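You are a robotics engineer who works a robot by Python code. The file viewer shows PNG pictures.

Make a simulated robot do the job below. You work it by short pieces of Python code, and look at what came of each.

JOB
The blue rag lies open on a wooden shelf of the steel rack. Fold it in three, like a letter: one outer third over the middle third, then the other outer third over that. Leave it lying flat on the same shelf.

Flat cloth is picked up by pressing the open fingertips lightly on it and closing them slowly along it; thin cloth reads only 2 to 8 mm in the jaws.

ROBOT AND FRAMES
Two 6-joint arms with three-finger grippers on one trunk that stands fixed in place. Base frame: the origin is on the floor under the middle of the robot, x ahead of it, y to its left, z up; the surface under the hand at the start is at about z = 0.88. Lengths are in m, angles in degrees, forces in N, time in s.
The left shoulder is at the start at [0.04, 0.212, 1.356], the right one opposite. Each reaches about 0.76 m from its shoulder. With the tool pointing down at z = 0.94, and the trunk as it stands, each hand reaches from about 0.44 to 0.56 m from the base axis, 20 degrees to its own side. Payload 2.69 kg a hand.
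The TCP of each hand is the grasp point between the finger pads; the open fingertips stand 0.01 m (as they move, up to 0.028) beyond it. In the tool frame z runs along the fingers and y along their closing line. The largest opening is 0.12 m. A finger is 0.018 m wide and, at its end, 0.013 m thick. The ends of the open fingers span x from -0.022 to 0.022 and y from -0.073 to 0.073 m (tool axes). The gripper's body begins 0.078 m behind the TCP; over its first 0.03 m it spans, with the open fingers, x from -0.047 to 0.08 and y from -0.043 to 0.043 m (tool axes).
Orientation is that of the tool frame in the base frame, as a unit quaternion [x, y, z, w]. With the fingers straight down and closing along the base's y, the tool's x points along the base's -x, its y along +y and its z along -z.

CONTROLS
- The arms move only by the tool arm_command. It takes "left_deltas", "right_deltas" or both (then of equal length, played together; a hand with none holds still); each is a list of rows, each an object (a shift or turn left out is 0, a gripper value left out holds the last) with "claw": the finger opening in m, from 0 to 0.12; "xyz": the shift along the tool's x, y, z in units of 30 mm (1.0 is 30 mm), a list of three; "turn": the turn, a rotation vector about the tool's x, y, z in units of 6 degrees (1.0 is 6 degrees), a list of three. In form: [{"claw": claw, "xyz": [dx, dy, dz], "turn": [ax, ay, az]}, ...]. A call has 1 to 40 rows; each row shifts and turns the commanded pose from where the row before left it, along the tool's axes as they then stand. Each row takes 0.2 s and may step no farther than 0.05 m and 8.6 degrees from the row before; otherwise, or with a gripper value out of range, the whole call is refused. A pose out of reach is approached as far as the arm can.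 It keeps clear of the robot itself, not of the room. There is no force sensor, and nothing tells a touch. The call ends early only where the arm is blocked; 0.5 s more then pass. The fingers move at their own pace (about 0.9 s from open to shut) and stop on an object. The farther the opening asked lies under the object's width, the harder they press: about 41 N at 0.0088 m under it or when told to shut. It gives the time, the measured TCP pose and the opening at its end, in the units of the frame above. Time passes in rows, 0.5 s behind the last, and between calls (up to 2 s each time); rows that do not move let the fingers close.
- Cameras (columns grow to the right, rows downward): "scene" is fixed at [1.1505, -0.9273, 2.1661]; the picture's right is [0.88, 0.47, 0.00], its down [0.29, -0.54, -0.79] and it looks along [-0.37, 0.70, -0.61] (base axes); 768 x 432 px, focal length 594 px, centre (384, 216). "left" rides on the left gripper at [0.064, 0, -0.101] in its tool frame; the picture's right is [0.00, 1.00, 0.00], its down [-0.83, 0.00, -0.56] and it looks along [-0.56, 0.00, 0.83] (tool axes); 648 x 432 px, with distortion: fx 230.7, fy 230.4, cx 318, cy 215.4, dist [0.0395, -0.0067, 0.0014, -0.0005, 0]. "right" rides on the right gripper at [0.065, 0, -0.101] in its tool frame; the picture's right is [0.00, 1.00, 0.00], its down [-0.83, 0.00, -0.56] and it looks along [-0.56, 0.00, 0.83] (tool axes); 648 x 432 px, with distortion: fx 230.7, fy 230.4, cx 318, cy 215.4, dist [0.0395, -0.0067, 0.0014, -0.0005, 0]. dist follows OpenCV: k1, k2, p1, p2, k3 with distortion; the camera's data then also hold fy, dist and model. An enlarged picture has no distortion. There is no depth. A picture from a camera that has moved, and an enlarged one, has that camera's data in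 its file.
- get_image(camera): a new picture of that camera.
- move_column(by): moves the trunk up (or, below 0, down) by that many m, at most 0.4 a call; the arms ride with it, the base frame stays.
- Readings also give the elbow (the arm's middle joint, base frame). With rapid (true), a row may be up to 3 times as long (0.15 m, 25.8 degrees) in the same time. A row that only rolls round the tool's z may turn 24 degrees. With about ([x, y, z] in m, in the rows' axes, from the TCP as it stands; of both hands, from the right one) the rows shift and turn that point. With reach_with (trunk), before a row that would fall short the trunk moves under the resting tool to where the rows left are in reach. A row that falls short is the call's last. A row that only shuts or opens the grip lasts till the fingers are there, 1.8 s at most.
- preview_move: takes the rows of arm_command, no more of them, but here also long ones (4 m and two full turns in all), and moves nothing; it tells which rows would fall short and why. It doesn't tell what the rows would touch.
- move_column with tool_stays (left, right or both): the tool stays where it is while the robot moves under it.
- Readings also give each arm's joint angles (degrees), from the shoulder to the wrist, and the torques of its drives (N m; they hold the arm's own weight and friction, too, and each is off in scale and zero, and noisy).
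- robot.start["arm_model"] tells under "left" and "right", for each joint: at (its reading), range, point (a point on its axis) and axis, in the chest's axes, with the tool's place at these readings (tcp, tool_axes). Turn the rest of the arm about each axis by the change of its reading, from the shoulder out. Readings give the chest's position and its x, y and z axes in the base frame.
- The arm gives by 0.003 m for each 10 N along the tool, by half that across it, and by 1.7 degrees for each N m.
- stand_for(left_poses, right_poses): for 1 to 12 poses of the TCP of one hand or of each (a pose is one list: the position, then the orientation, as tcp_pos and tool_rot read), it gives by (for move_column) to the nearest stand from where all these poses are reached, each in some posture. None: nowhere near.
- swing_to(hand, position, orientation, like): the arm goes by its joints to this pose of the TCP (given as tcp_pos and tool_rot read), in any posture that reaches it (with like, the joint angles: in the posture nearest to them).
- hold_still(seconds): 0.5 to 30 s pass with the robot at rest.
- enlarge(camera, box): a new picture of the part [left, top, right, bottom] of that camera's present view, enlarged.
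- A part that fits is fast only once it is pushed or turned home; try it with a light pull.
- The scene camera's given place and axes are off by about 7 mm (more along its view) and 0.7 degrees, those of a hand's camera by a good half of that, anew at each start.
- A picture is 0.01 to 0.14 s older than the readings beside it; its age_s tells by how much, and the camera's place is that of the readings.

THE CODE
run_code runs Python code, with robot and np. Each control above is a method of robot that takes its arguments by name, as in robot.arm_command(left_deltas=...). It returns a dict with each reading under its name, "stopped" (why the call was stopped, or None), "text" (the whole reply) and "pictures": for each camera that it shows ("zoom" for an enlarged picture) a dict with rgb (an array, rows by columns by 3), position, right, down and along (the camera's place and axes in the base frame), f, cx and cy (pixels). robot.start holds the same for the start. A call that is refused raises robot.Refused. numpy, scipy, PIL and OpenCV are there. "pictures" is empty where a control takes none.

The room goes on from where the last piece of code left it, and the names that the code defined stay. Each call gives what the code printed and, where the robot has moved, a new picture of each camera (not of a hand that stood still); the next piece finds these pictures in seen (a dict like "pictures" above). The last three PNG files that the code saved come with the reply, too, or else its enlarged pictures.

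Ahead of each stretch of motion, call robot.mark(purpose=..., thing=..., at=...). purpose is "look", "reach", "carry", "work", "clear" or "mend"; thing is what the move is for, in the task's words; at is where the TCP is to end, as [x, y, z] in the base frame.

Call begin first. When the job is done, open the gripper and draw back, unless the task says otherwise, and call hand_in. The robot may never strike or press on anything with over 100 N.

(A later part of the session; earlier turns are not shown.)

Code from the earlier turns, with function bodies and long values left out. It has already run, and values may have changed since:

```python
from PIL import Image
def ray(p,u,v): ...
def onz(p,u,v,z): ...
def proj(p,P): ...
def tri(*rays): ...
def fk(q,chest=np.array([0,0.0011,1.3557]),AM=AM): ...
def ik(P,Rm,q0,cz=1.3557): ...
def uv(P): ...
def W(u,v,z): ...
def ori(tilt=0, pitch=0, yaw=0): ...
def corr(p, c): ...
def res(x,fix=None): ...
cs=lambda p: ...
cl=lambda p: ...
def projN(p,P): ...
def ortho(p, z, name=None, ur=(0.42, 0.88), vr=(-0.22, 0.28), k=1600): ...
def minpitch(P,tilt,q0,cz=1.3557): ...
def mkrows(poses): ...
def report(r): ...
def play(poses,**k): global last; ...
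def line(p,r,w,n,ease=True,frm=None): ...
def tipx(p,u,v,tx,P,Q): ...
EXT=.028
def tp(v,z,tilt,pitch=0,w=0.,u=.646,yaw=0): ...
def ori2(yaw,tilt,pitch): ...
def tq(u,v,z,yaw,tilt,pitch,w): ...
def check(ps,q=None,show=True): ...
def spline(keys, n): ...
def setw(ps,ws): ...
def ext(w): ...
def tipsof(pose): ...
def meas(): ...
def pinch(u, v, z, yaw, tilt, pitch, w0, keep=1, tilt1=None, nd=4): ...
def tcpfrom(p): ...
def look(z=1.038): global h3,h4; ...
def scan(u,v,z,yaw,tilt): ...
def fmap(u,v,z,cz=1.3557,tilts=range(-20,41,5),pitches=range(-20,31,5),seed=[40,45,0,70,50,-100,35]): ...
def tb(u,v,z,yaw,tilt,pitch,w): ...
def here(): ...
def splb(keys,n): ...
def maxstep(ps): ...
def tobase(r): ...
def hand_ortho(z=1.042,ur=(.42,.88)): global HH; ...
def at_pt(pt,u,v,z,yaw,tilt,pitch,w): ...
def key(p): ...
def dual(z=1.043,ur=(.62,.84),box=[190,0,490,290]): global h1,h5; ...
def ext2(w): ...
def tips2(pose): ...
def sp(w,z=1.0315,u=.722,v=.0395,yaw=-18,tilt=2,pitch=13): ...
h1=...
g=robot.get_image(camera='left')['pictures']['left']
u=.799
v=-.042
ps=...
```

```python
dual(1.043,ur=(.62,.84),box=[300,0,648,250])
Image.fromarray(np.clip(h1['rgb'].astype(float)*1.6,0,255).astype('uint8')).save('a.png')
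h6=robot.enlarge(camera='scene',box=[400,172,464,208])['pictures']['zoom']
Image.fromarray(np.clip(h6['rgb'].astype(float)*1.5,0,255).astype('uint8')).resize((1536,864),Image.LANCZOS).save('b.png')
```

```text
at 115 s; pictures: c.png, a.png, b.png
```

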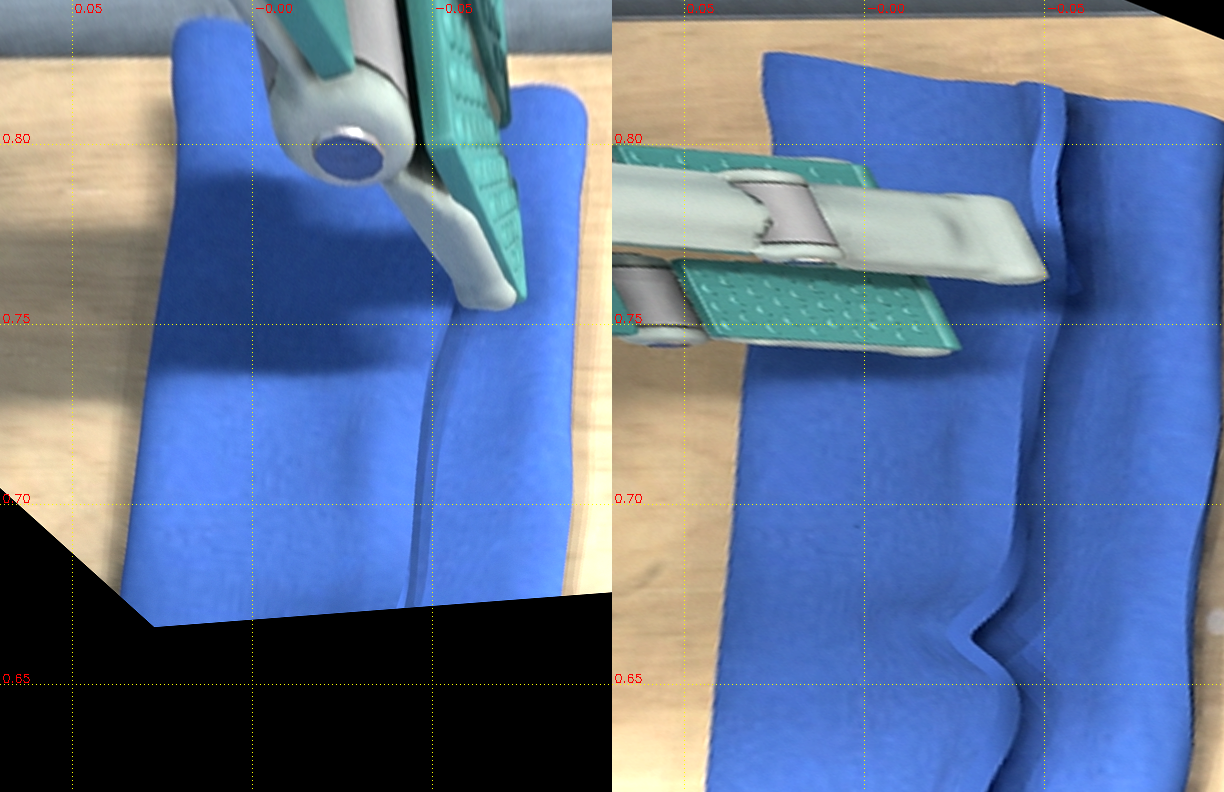

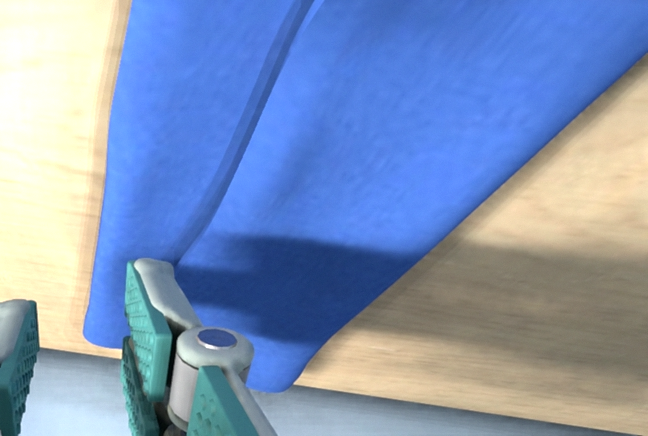

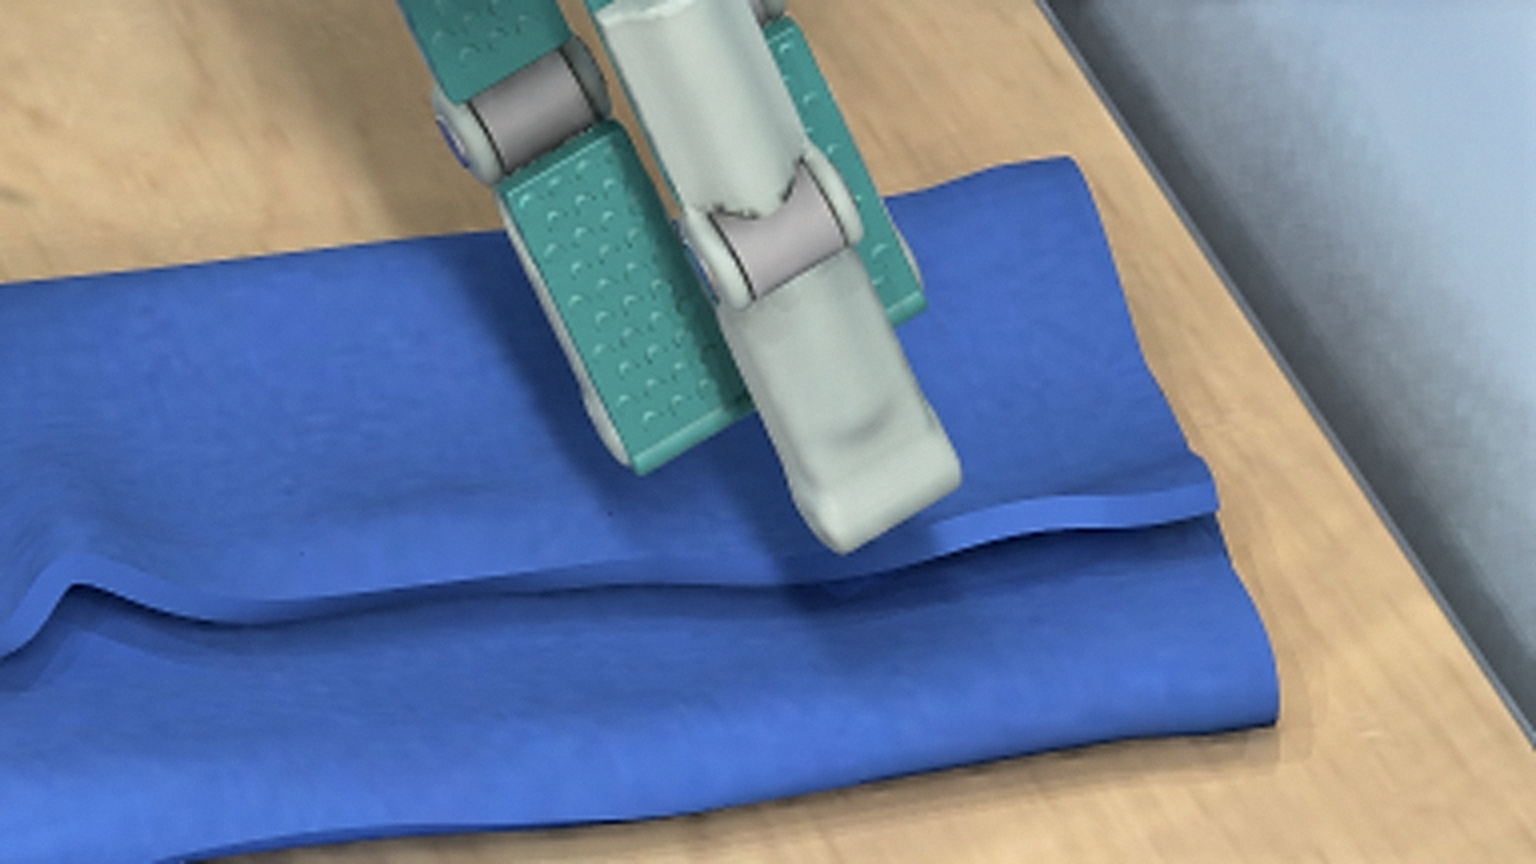

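```python
print(EXT)
for pit in [0,3,6]:
    hov=tq(.661,-.04,1.07,-4,4,pit,.036)
    A=line(hov[0],hov[1],.036,4)
    p0=tq(.661,-.04,1.044,-4,4,pit,.036)
    B=line(p0[0],p0[1],.036,3,frm=A[-1])
    C=splb([key(B[-1]),(.66,-.035,1.07,-4,6,pit,0),(.658,-.065,1.062,-4,8,pit,0),(.657,-.07,1.05,-4,8,pit,0),(.655,-.11,1.052,-4,12,pit+3,.03)],[3,3,2,4])
    print(pit,robot.preview_move(left_deltas=mkrows(A+B+C))['text'][:400])
    print(tipsof(p0))
```

```text
0.028
0 every row is in reach
{'th_f': array([ 0.6508, -0.0572,  1.0458]), 'th_b': array([ 0.6687, -0.0585,  1.0458]), 'f1_f': array([ 0.6403, -0.0205,  1.0432]), 'f1_b': array([ 0.6583, -0.0218,  1.0432]), 'f2_b': array([ 0.6842, -0.0236,  1.0432])}
3 every row is in reach
{'th_f': array([ 0.6508, -0.0573,  1.0453]), 'th_b': array([ 0.6687, -0.0585,  1.0462]), 'f1_f': array([ 0.6403, -0.0206,  1.0421]), 'f1_b': array([ 0.6582, -0.0218,  1.043 ]), 'f2_b': array([ 0.6842, -0.0235,  1.0444])}
6 every row is in reach
{'th_f': array([ 0.6508, -0.0573,  1.0448]), 'th_b': array([ 0.6686, -0.0584,  1.0467]), 'f1_f': array([ 0.6404, -0.0207,  1.0409]), 'f1_b': array([ 0.6582, -0.0218,  1.0428]), 'f2_b': array([ 0.684 , -0.0234,  1.0455])}
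at 115 s; pictures: scene
```

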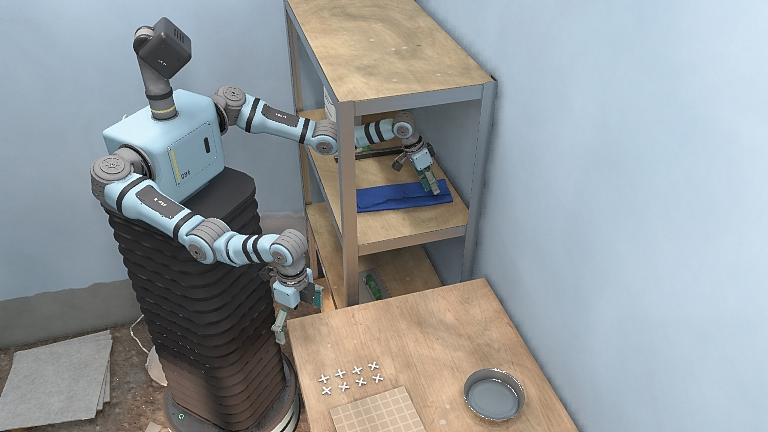

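```python
hov=tq(.661,-.04,1.072,-4,4,1,.036)
ps=splb([here(),(.70,-.06,1.09,-1,6,11,.034),key(hov)],[2,3])
print(maxstep(ps),robot.preview_move(left_deltas=mkrows(ps))['text'][:200])
robot.mark(purpose='reach',thing='blue rag',at=[float(a) for a in tq(.661,-.04,1.044,-4,4,1,.036)[0]])
play(ps)
dual(1.045,ur=(.54,.78),box=[170,0,490,260])
Image.fromarray(np.clip(h1['rgb'].astype(float)*1.6,0,255).astype('uint8')).resize((1296,int(1296*h1['rgb'].shape[0]/h1['rgb'].shape[1])),Image.LANCZOS).save('a.png')
```

```text
(np.float64(0.02779288224633663), np.float64(6.633268725122097)) every row is in reach
stopped None t 116.6 tcp [ 0.6609 -0.0363  1.1013] err [0.2822 1.6834 1.3725] rot err [-0.02  0.14  0.05] w 0.0361
 q [59.5, 30.1, 0.0, 51.3, 19.6, -111.2, 21.8] tau [13.37, 3.61, 1.75, 5.01, 0.17, 0.02, 0.0] chest [0.0001, 0.0009, 1.3567]
at 117 s; pictures: scene, left, c.png, a.png
```

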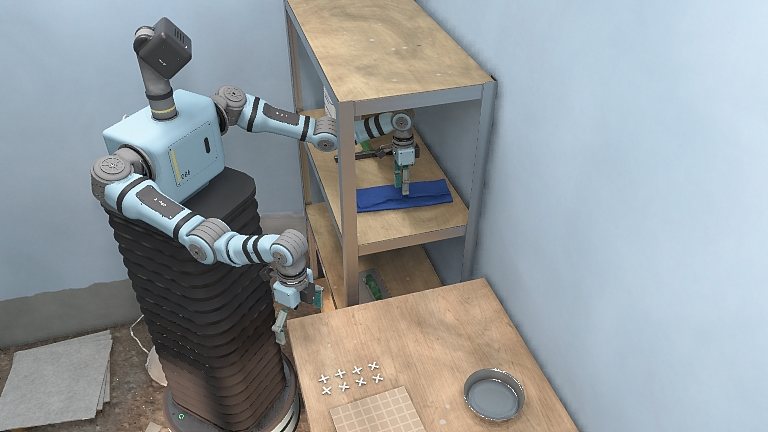

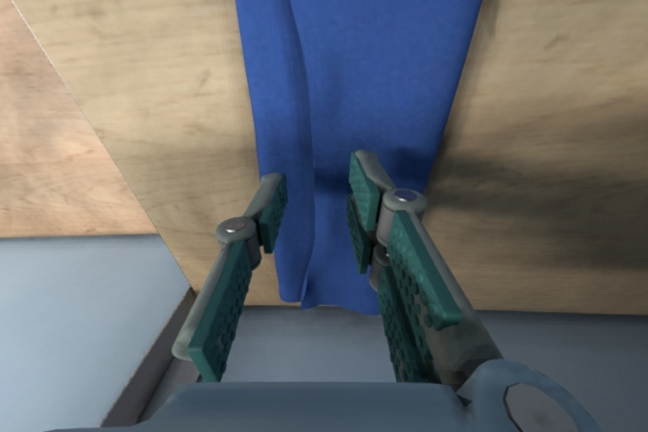

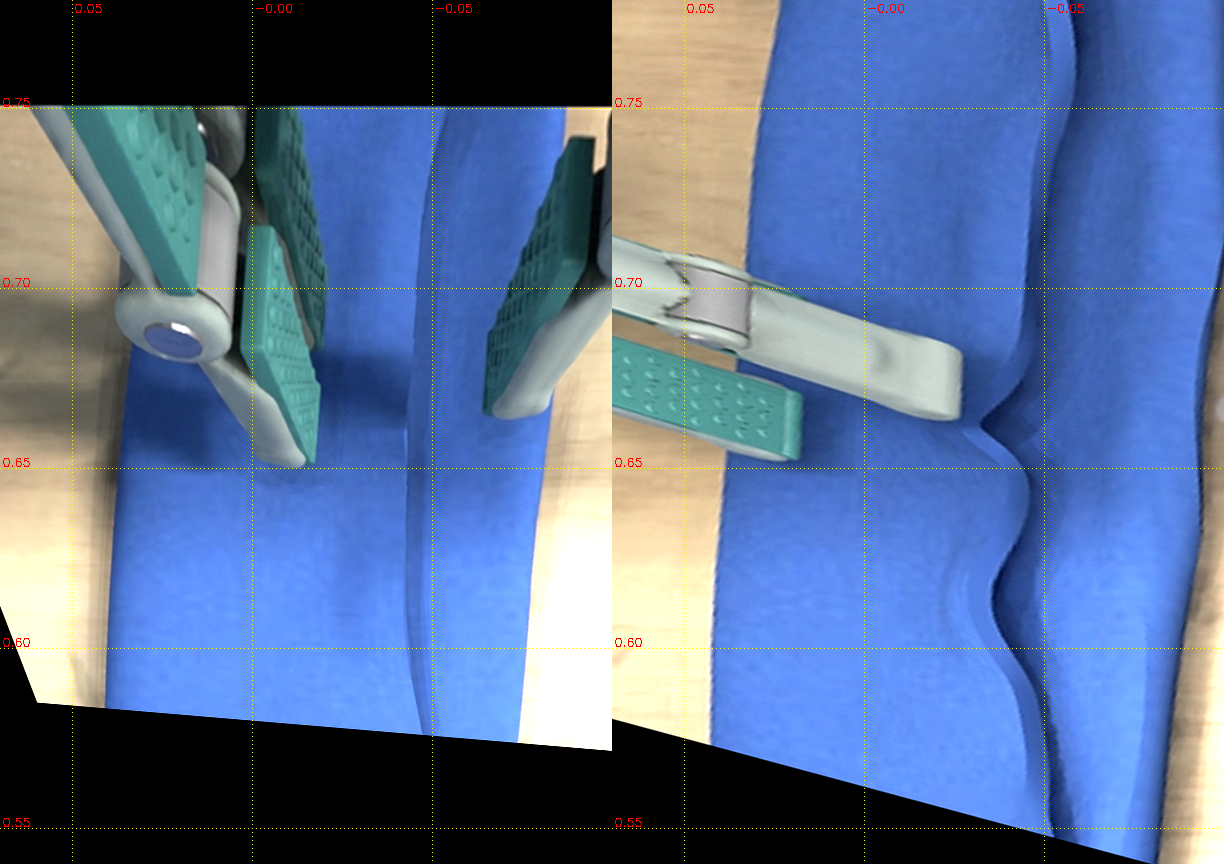

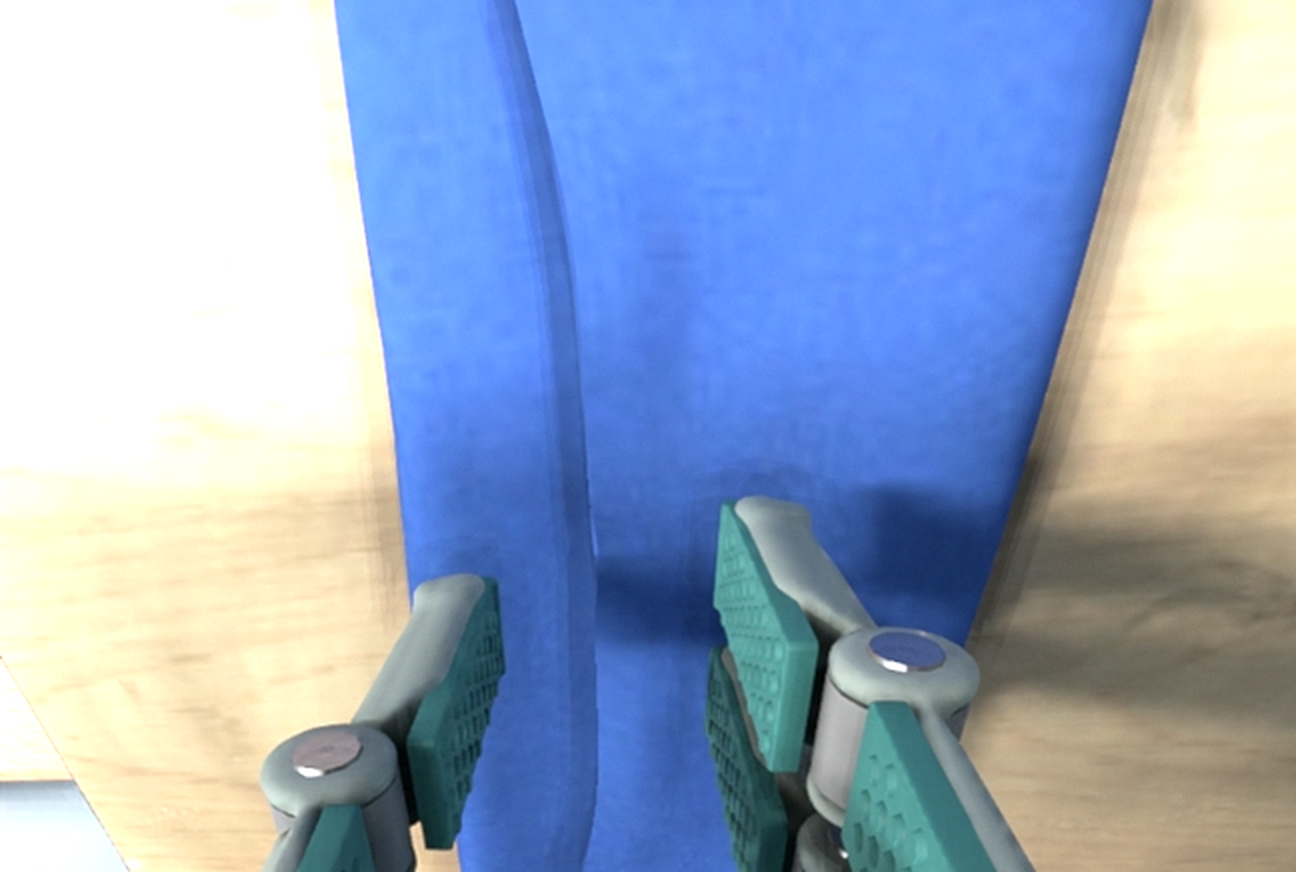

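```python
down,close=pinch(.660,-.041,1.0428,-4,4,1,.036,keep=1,tilt1=4,nd=3)
ps=down+close
print(maxstep(ps),robot.preview_move(left_deltas=mkrows(ps))['text'][:200])
robot.mark(purpose='reach',thing='blue rag',at=[float(a) for a in ps[-1][0]])
play(ps)
print(tipsof(meas()))
dual(1.045,ur=(.54,.78),box=[170,0,490,260])
Image.fromarray(np.clip(h1['rgb'].astype(float)*1.6,0,255).astype('uint8')).resize((1296,int(1296*h1['rgb'].shape[0]/h1['rgb'].shape[1])),Image.LANCZOS).save('a.png')
h6=robot.enlarge(camera='scene',box=[372,178,436,214])['pictures']['zoom']
Image.fromarray(np.clip(h6['rgb'].astype(float)*1.5,0,255).astype('uint8')).resize((1536,864),Image.LANCZOS).save('b.png')
```

```text
(np.float64(0.01191024043356347), np.float64(5.7510007484485563e-08)) every row is in reach
stopped None t 123.9 tcp [ 0.6603 -0.0224  1.0712] err [-0.3595  2.6404  0.4725] rot err [-0.26 -0.19  0.06] w 0.0085
 q [54.5, 31.5, 0.0, 52.4, 22.2, -107.7, 21.6] tau [12.34, 4.01, 1.64, 5.02, 0.15, -0.11, 0.0] chest [-0.0004, -0.0006, 1.3564]
{'th_f': array([ 0.6514, -0.0279,  1.0435]), 'th_b': array([ 0.6694, -0.0291,  1.0439]), 'f1_f': array([ 0.6391, -0.0185,  1.0427]), 'f1_b': array([ 0.657 , -0.0198,  1.043 ]), 'f2_b': array([ 0.683 , -0.0216,  1.0436])}
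at 124 s; pictures: scene, left, c.png, a.png, b.png
```

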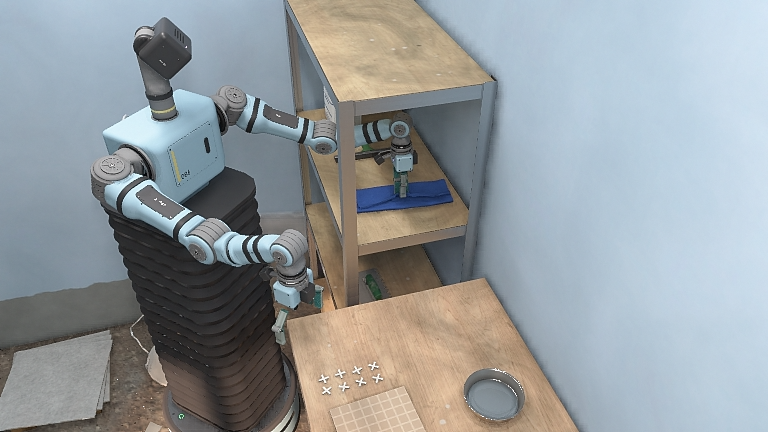

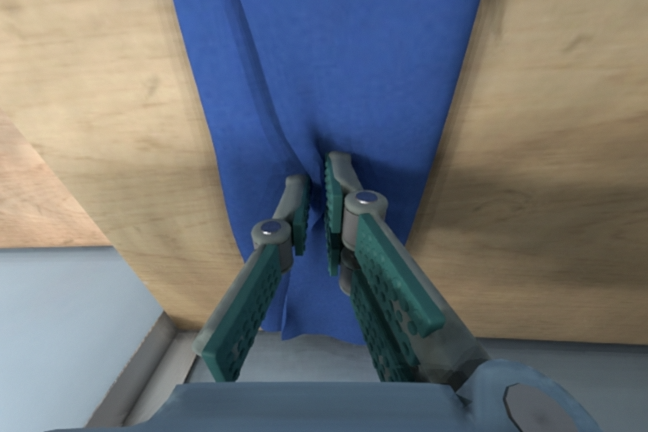

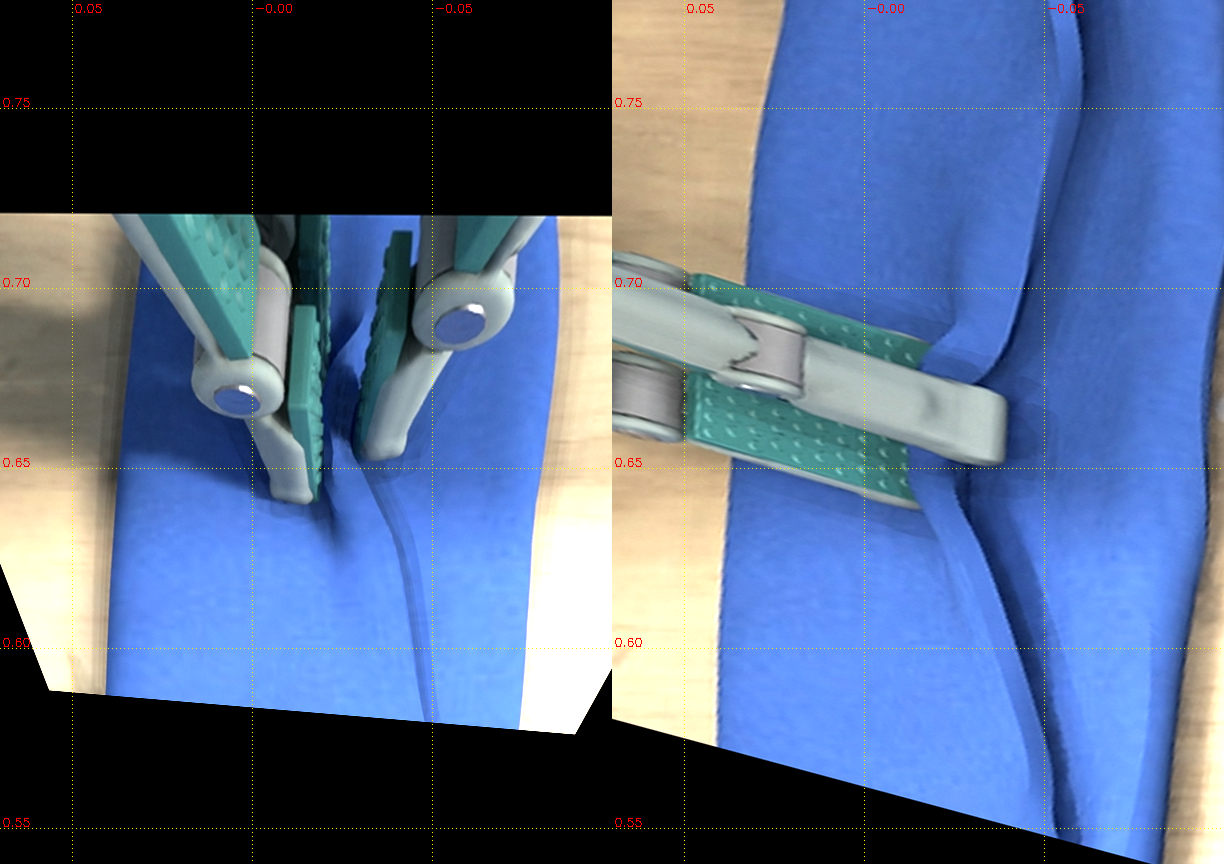

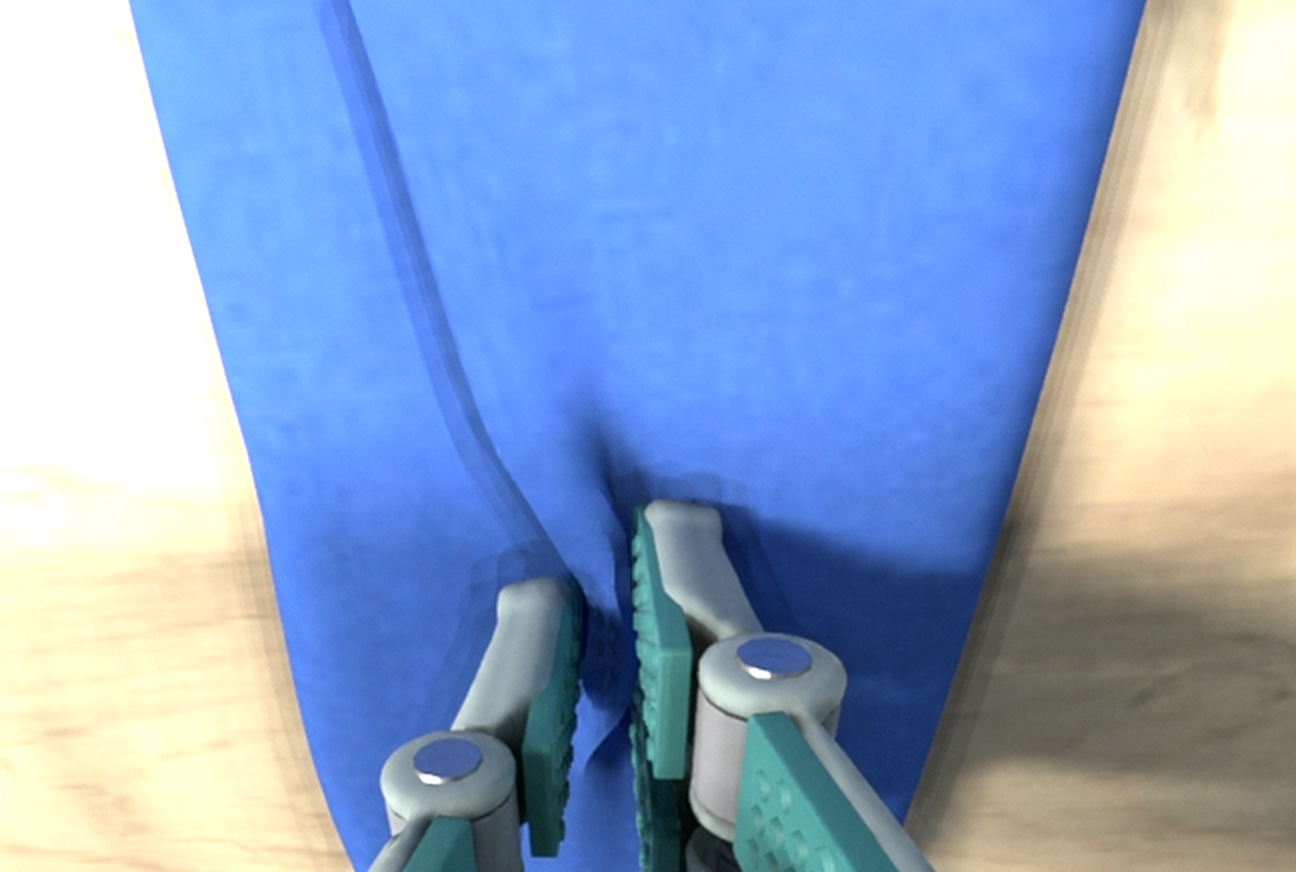

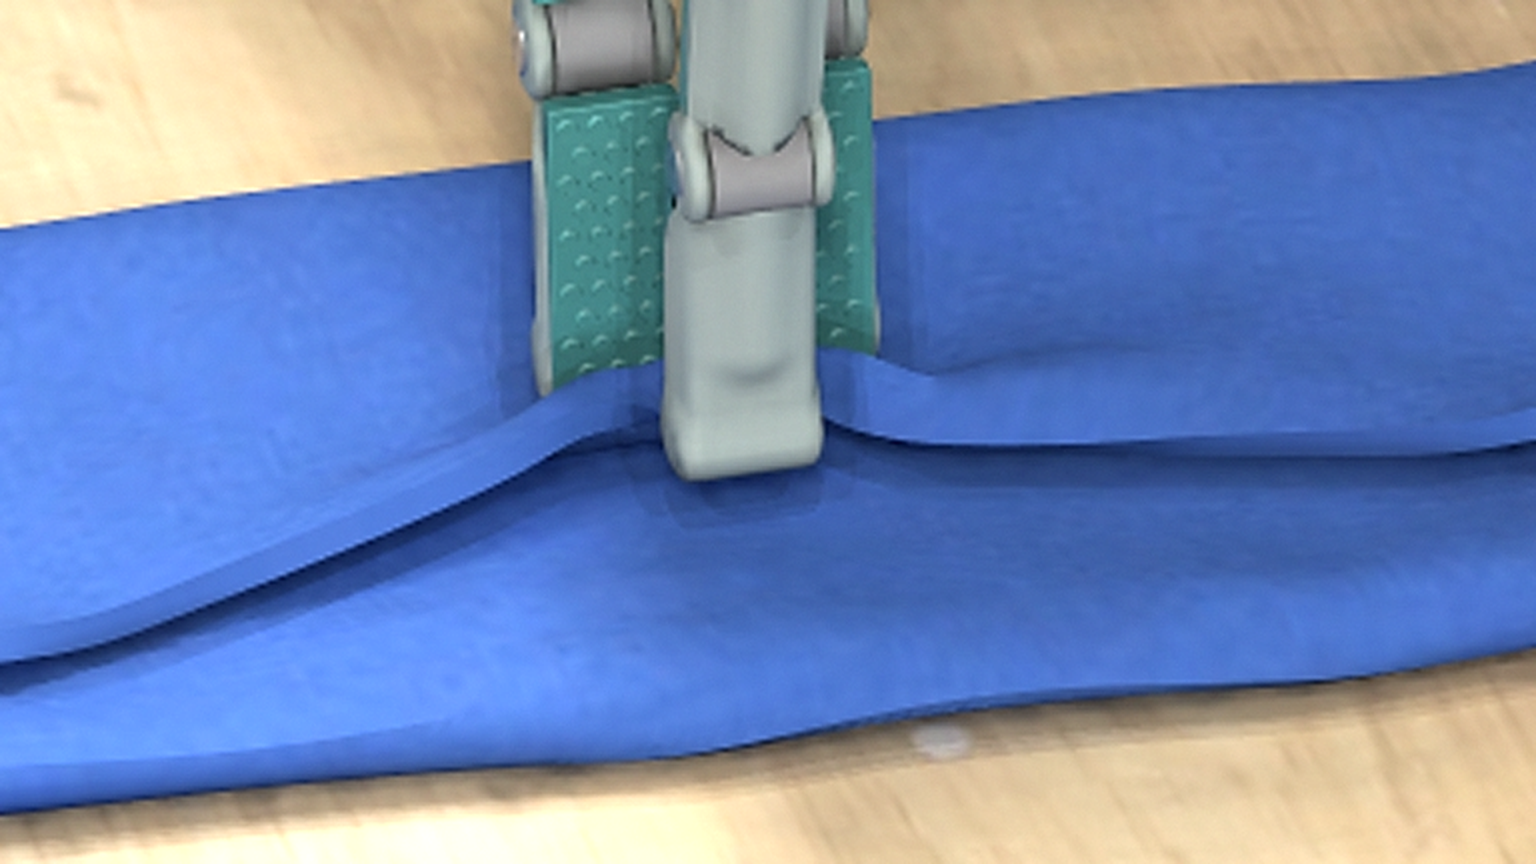

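```python
print(here())
ps=splb([here(),(.66,-.037,1.064,-4,5,1,0),(.658,-.060,1.068,-4,7,1,0)],[3,4])
print(maxstep(ps),robot.preview_move(left_deltas=mkrows(ps))['text'][:200])
robot.mark(purpose='work',thing='blue rag',at=[float(a) for a in ps[-1][0]])
play(ps)
print(tipsof(meas()))
look(1.043)
dual(1.045,ur=(.56,.80),box=[170,0,540,300])
```

```text
(np.float64(0.6609765906324178), np.float64(-0.027034103296362497), np.float64(1.0428), np.float64(-3.9905549117344634), np.float64(4.05987690842511), np.float64(0.7187754254342025), 0.0)
(np.float64(0.009723910001069643), np.float64(0.5822781484145007)) every row is in reach
stopped None t 125.6 tcp [ 0.657  -0.0555  1.0947] err [-0.5179  1.0416 -1.0871] rot err [-0.48 -0.06  0.05] w 0.0085
 q [58.1, 29.0, 0.0, 52.8, 22.0, -109.4, 23.8] tau [12.85, 3.8, 1.0, 5.97, 0.38, 0.05, 0.07] chest [-0.0003, -0.0005, 1.3564]
{'th_f': array([ 0.6483, -0.0623,  1.0673]), 'th_b': array([ 0.6662, -0.0635,  1.0677]), 'f1_f': array([ 0.6359, -0.053 ,  1.066 ]), 'f1_b': array([ 0.6538, -0.0542,  1.0664]), 'f2_b': array([ 0.6798, -0.056 ,  1.0671])}
at 126 s; pictures: scene, left, o1.png, b.png, c.png
```

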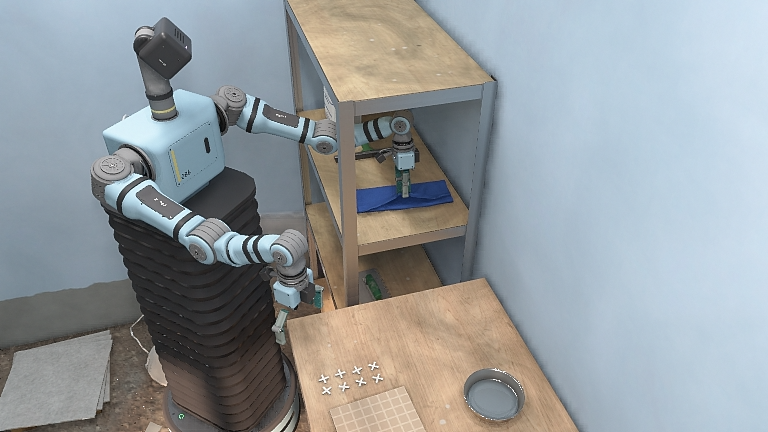

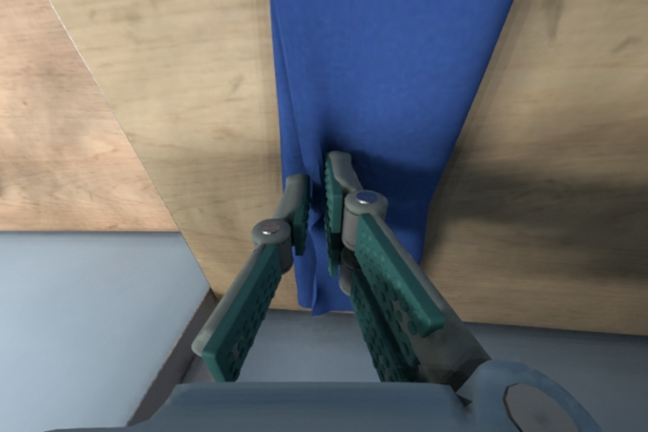

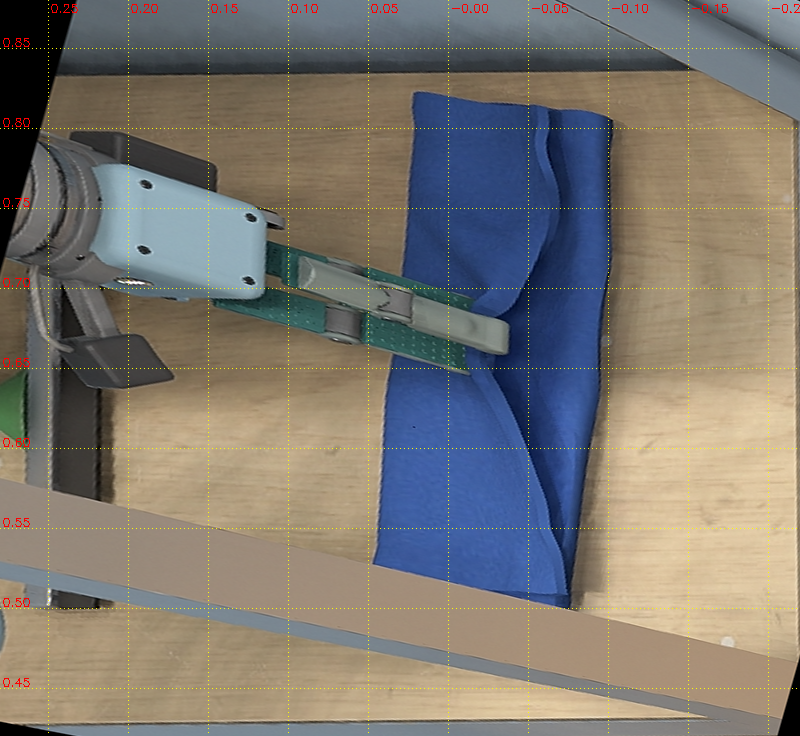

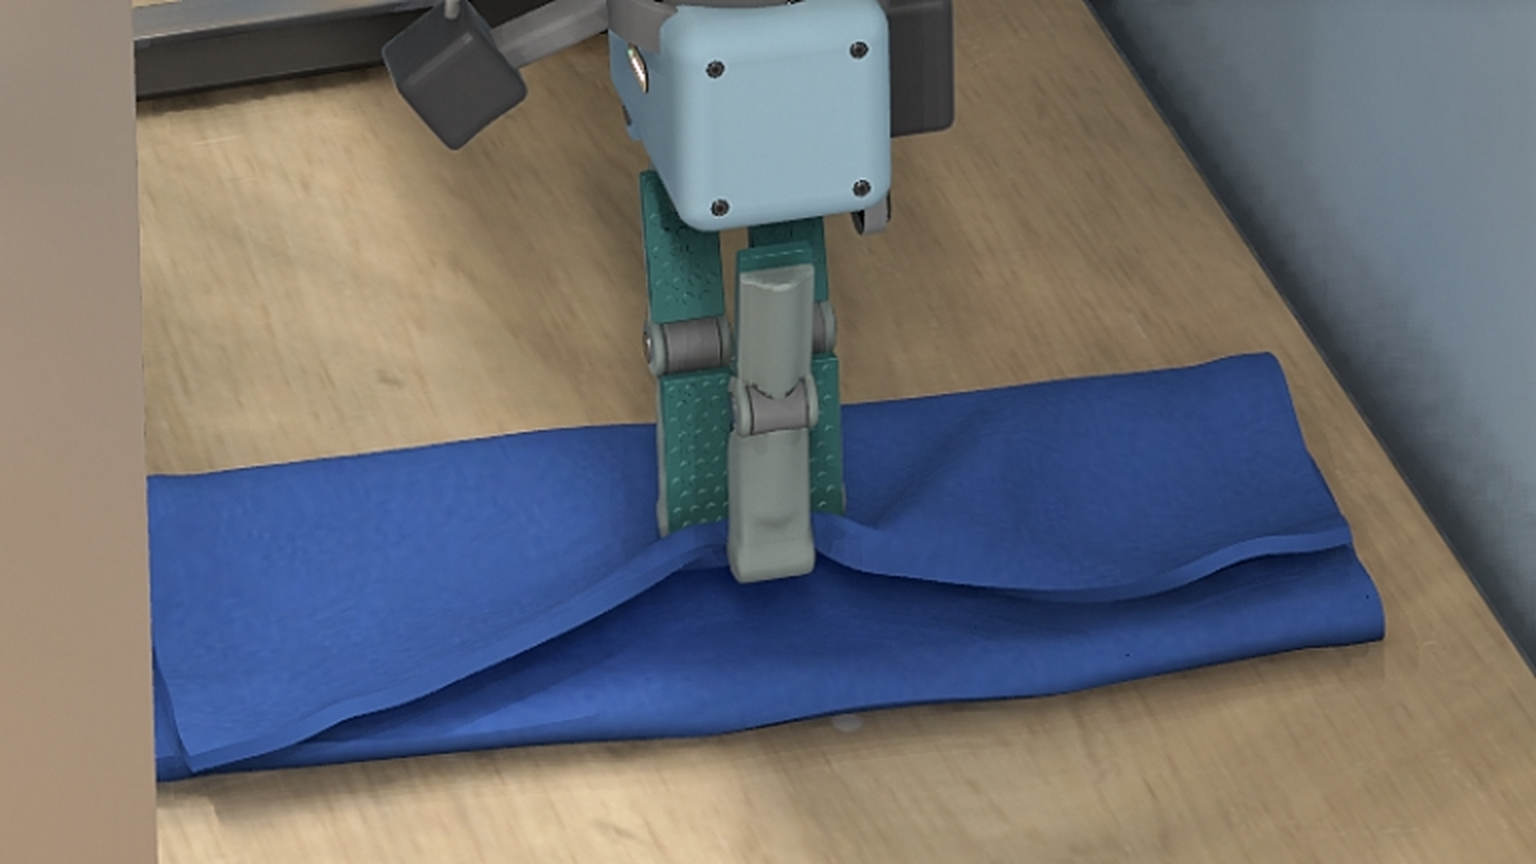

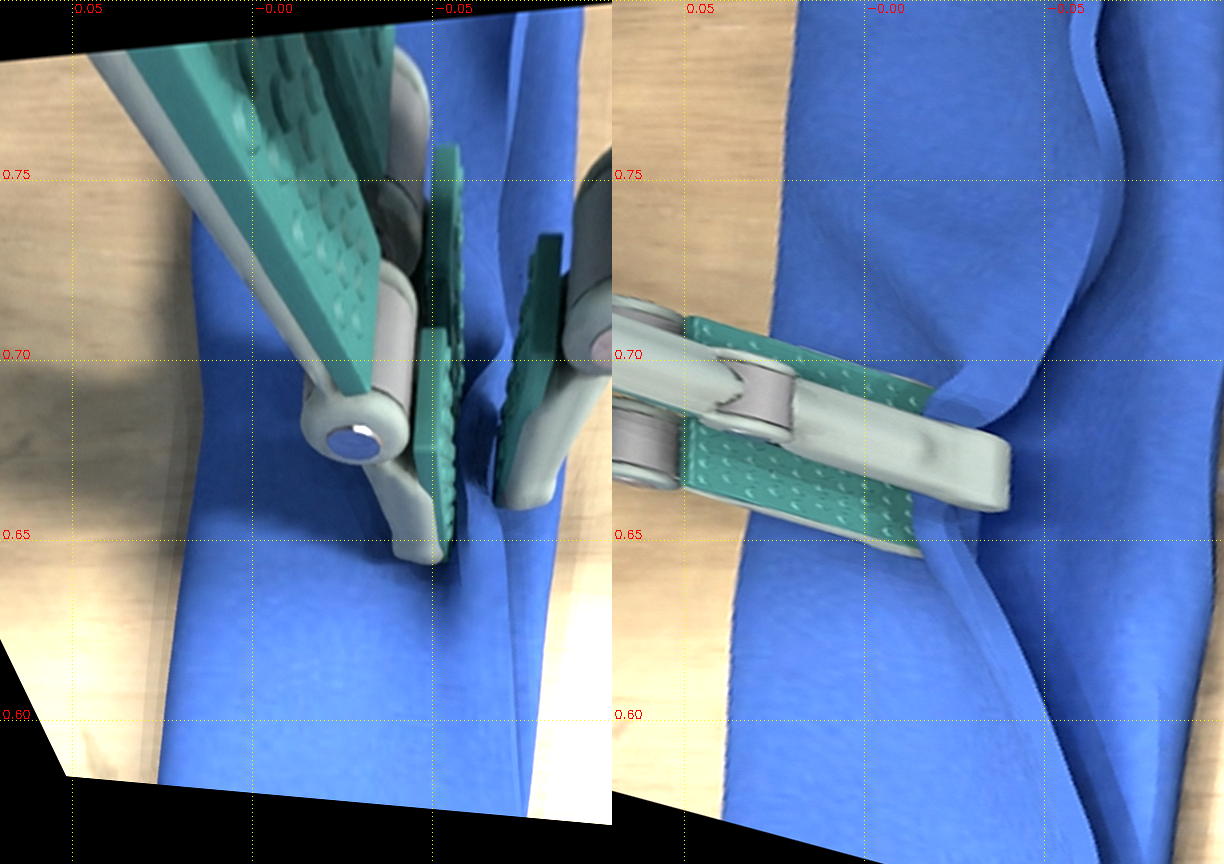

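```python
ps=splb([here(),(.657,-.070,1.062,-4,7,1,0),(.656,-.075,1.050,-4,6,1,0)],[2,3])
print(maxstep(ps),robot.preview_move(left_deltas=mkrows(ps))['text'][:200])
robot.mark(purpose='work',thing='blue rag',at=[float(a) for a in ps[-1][0]])
play(ps)
print(tipsof(meas()))
look(1.043)
dual(1.045,ur=(.56,.80),box=[170,0,540,300])
```

```text
(np.float64(0.006586547008878855), np.float64(0.49629650934616876)) every row is in reach
stopped None t 127.1 tcp [ 0.656  -0.0713  1.0778] err [ 0.4728  0.7451 -0.0424] rot err [-0.1  -0.11  0.08] w 0.0085
 q [59.1, 26.1, 0.0, 47.9, 18.8, -105.5, 23.5] tau [13.87, 3.25, 1.16, 5.39, 0.2, -0.16, -0.05] chest [-0.0002, -0.0005, 1.3564]
{'th_f': array([ 0.6472, -0.0778,  1.0503]), 'th_b': array([ 0.6652, -0.079 ,  1.0508]), 'f1_f': array([ 0.6349, -0.0685,  1.0491]), 'f1_b': array([ 0.6528, -0.0697,  1.0496]), 'f2_b': array([ 0.6788, -0.0715,  1.0502])}
at 127 s; pictures: scene, left, o1.png, b.png, c.png
```

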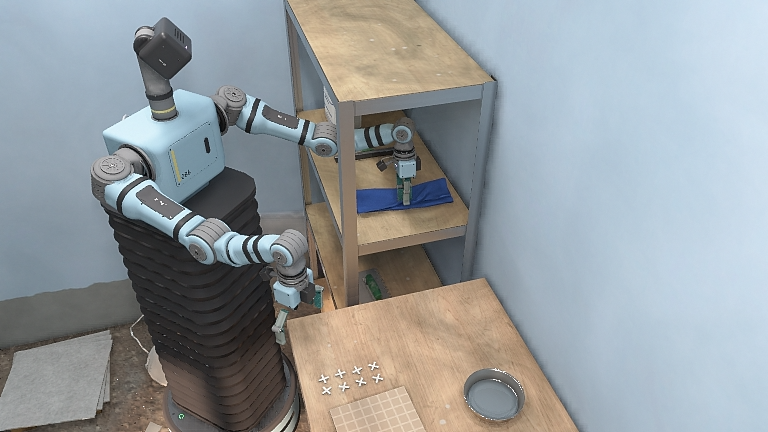

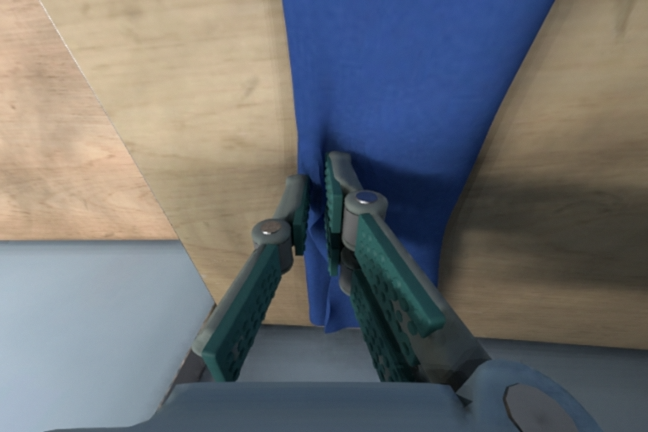

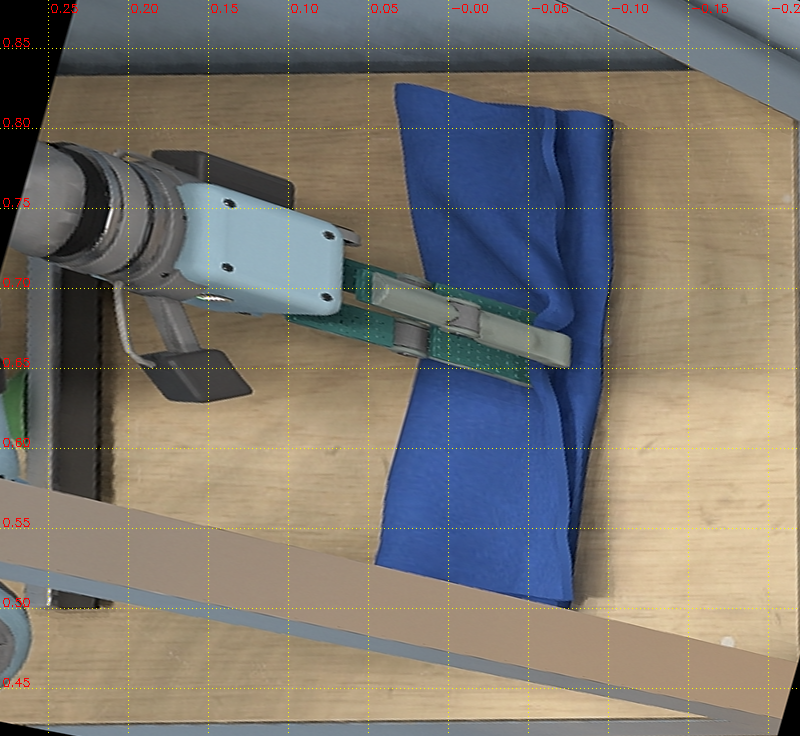

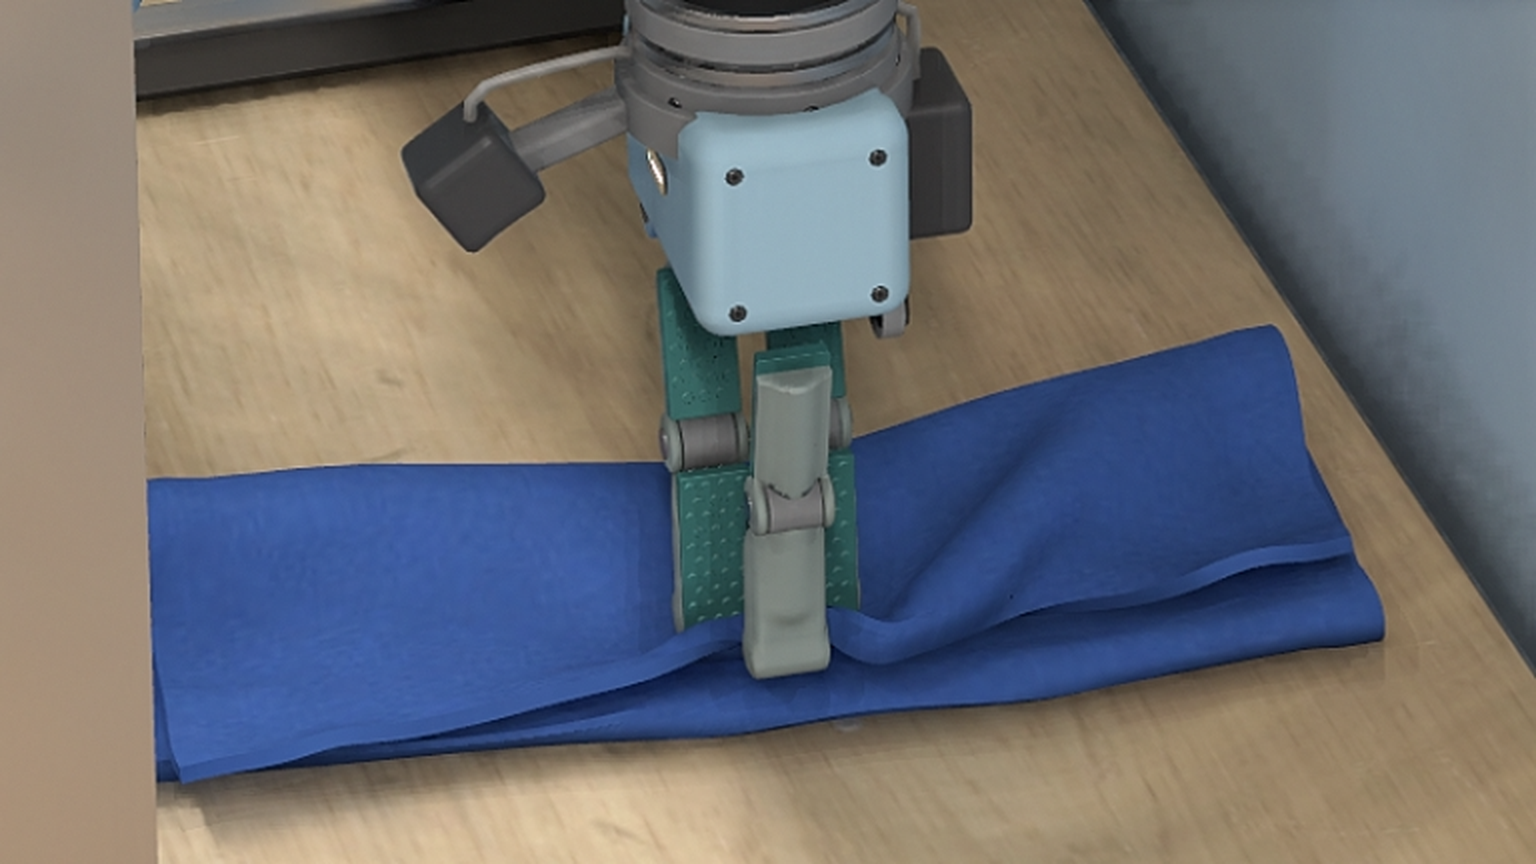

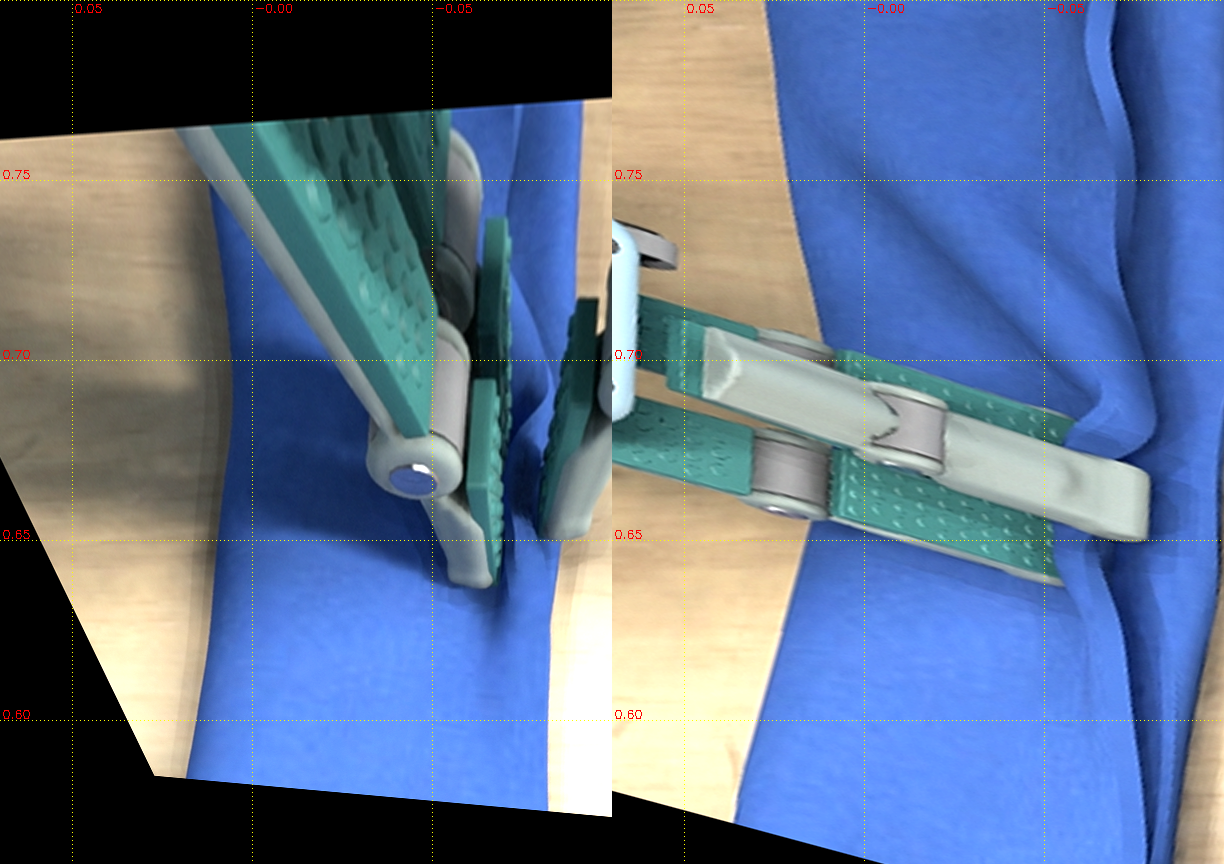

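```python
ps=splb([here(),(.657,-.063,1.048,-4,4,1,0)],[3])
print(maxstep(ps),robot.preview_move(left_deltas=mkrows(ps))['text'][:200])
robot.mark(purpose='work',thing='blue rag',at=[float(a) for a in ps[-1][0]])
play(ps)
print(tipsof(meas()))
look(1.043)
dual(1.045,ur=(.56,.80),box=[170,0,540,300])
```

```text
(np.float64(0.00374571103310247), np.float64(0.6666672770776381)) every row is in reach
stopped None t 128.1 tcp [ 0.6563 -0.0595  1.0765] err [-0.1766  1.5324  0.5725] rot err [-0.21 -0.16  0.21] w 0.0085
 q [58.8, 26.6, 0.0, 48.1, 17.2, -106.4, 22.6] tau [13.53, 3.21, 1.77, 5.93, 0.19, -0.13, -0.05] chest [-0.0004, -0.0003, 1.3564]
{'th_f': array([ 0.6476, -0.0649,  1.0488]), 'th_b': array([ 0.6656, -0.0662,  1.0492]), 'f1_f': array([ 0.6353, -0.0556,  1.0479]), 'f1_b': array([ 0.6532, -0.0568,  1.0483]), 'f2_b': array([ 0.6792, -0.0587,  1.049 ])}
at 128 s; pictures: scene, left, o1.png, b.png, c.png
```

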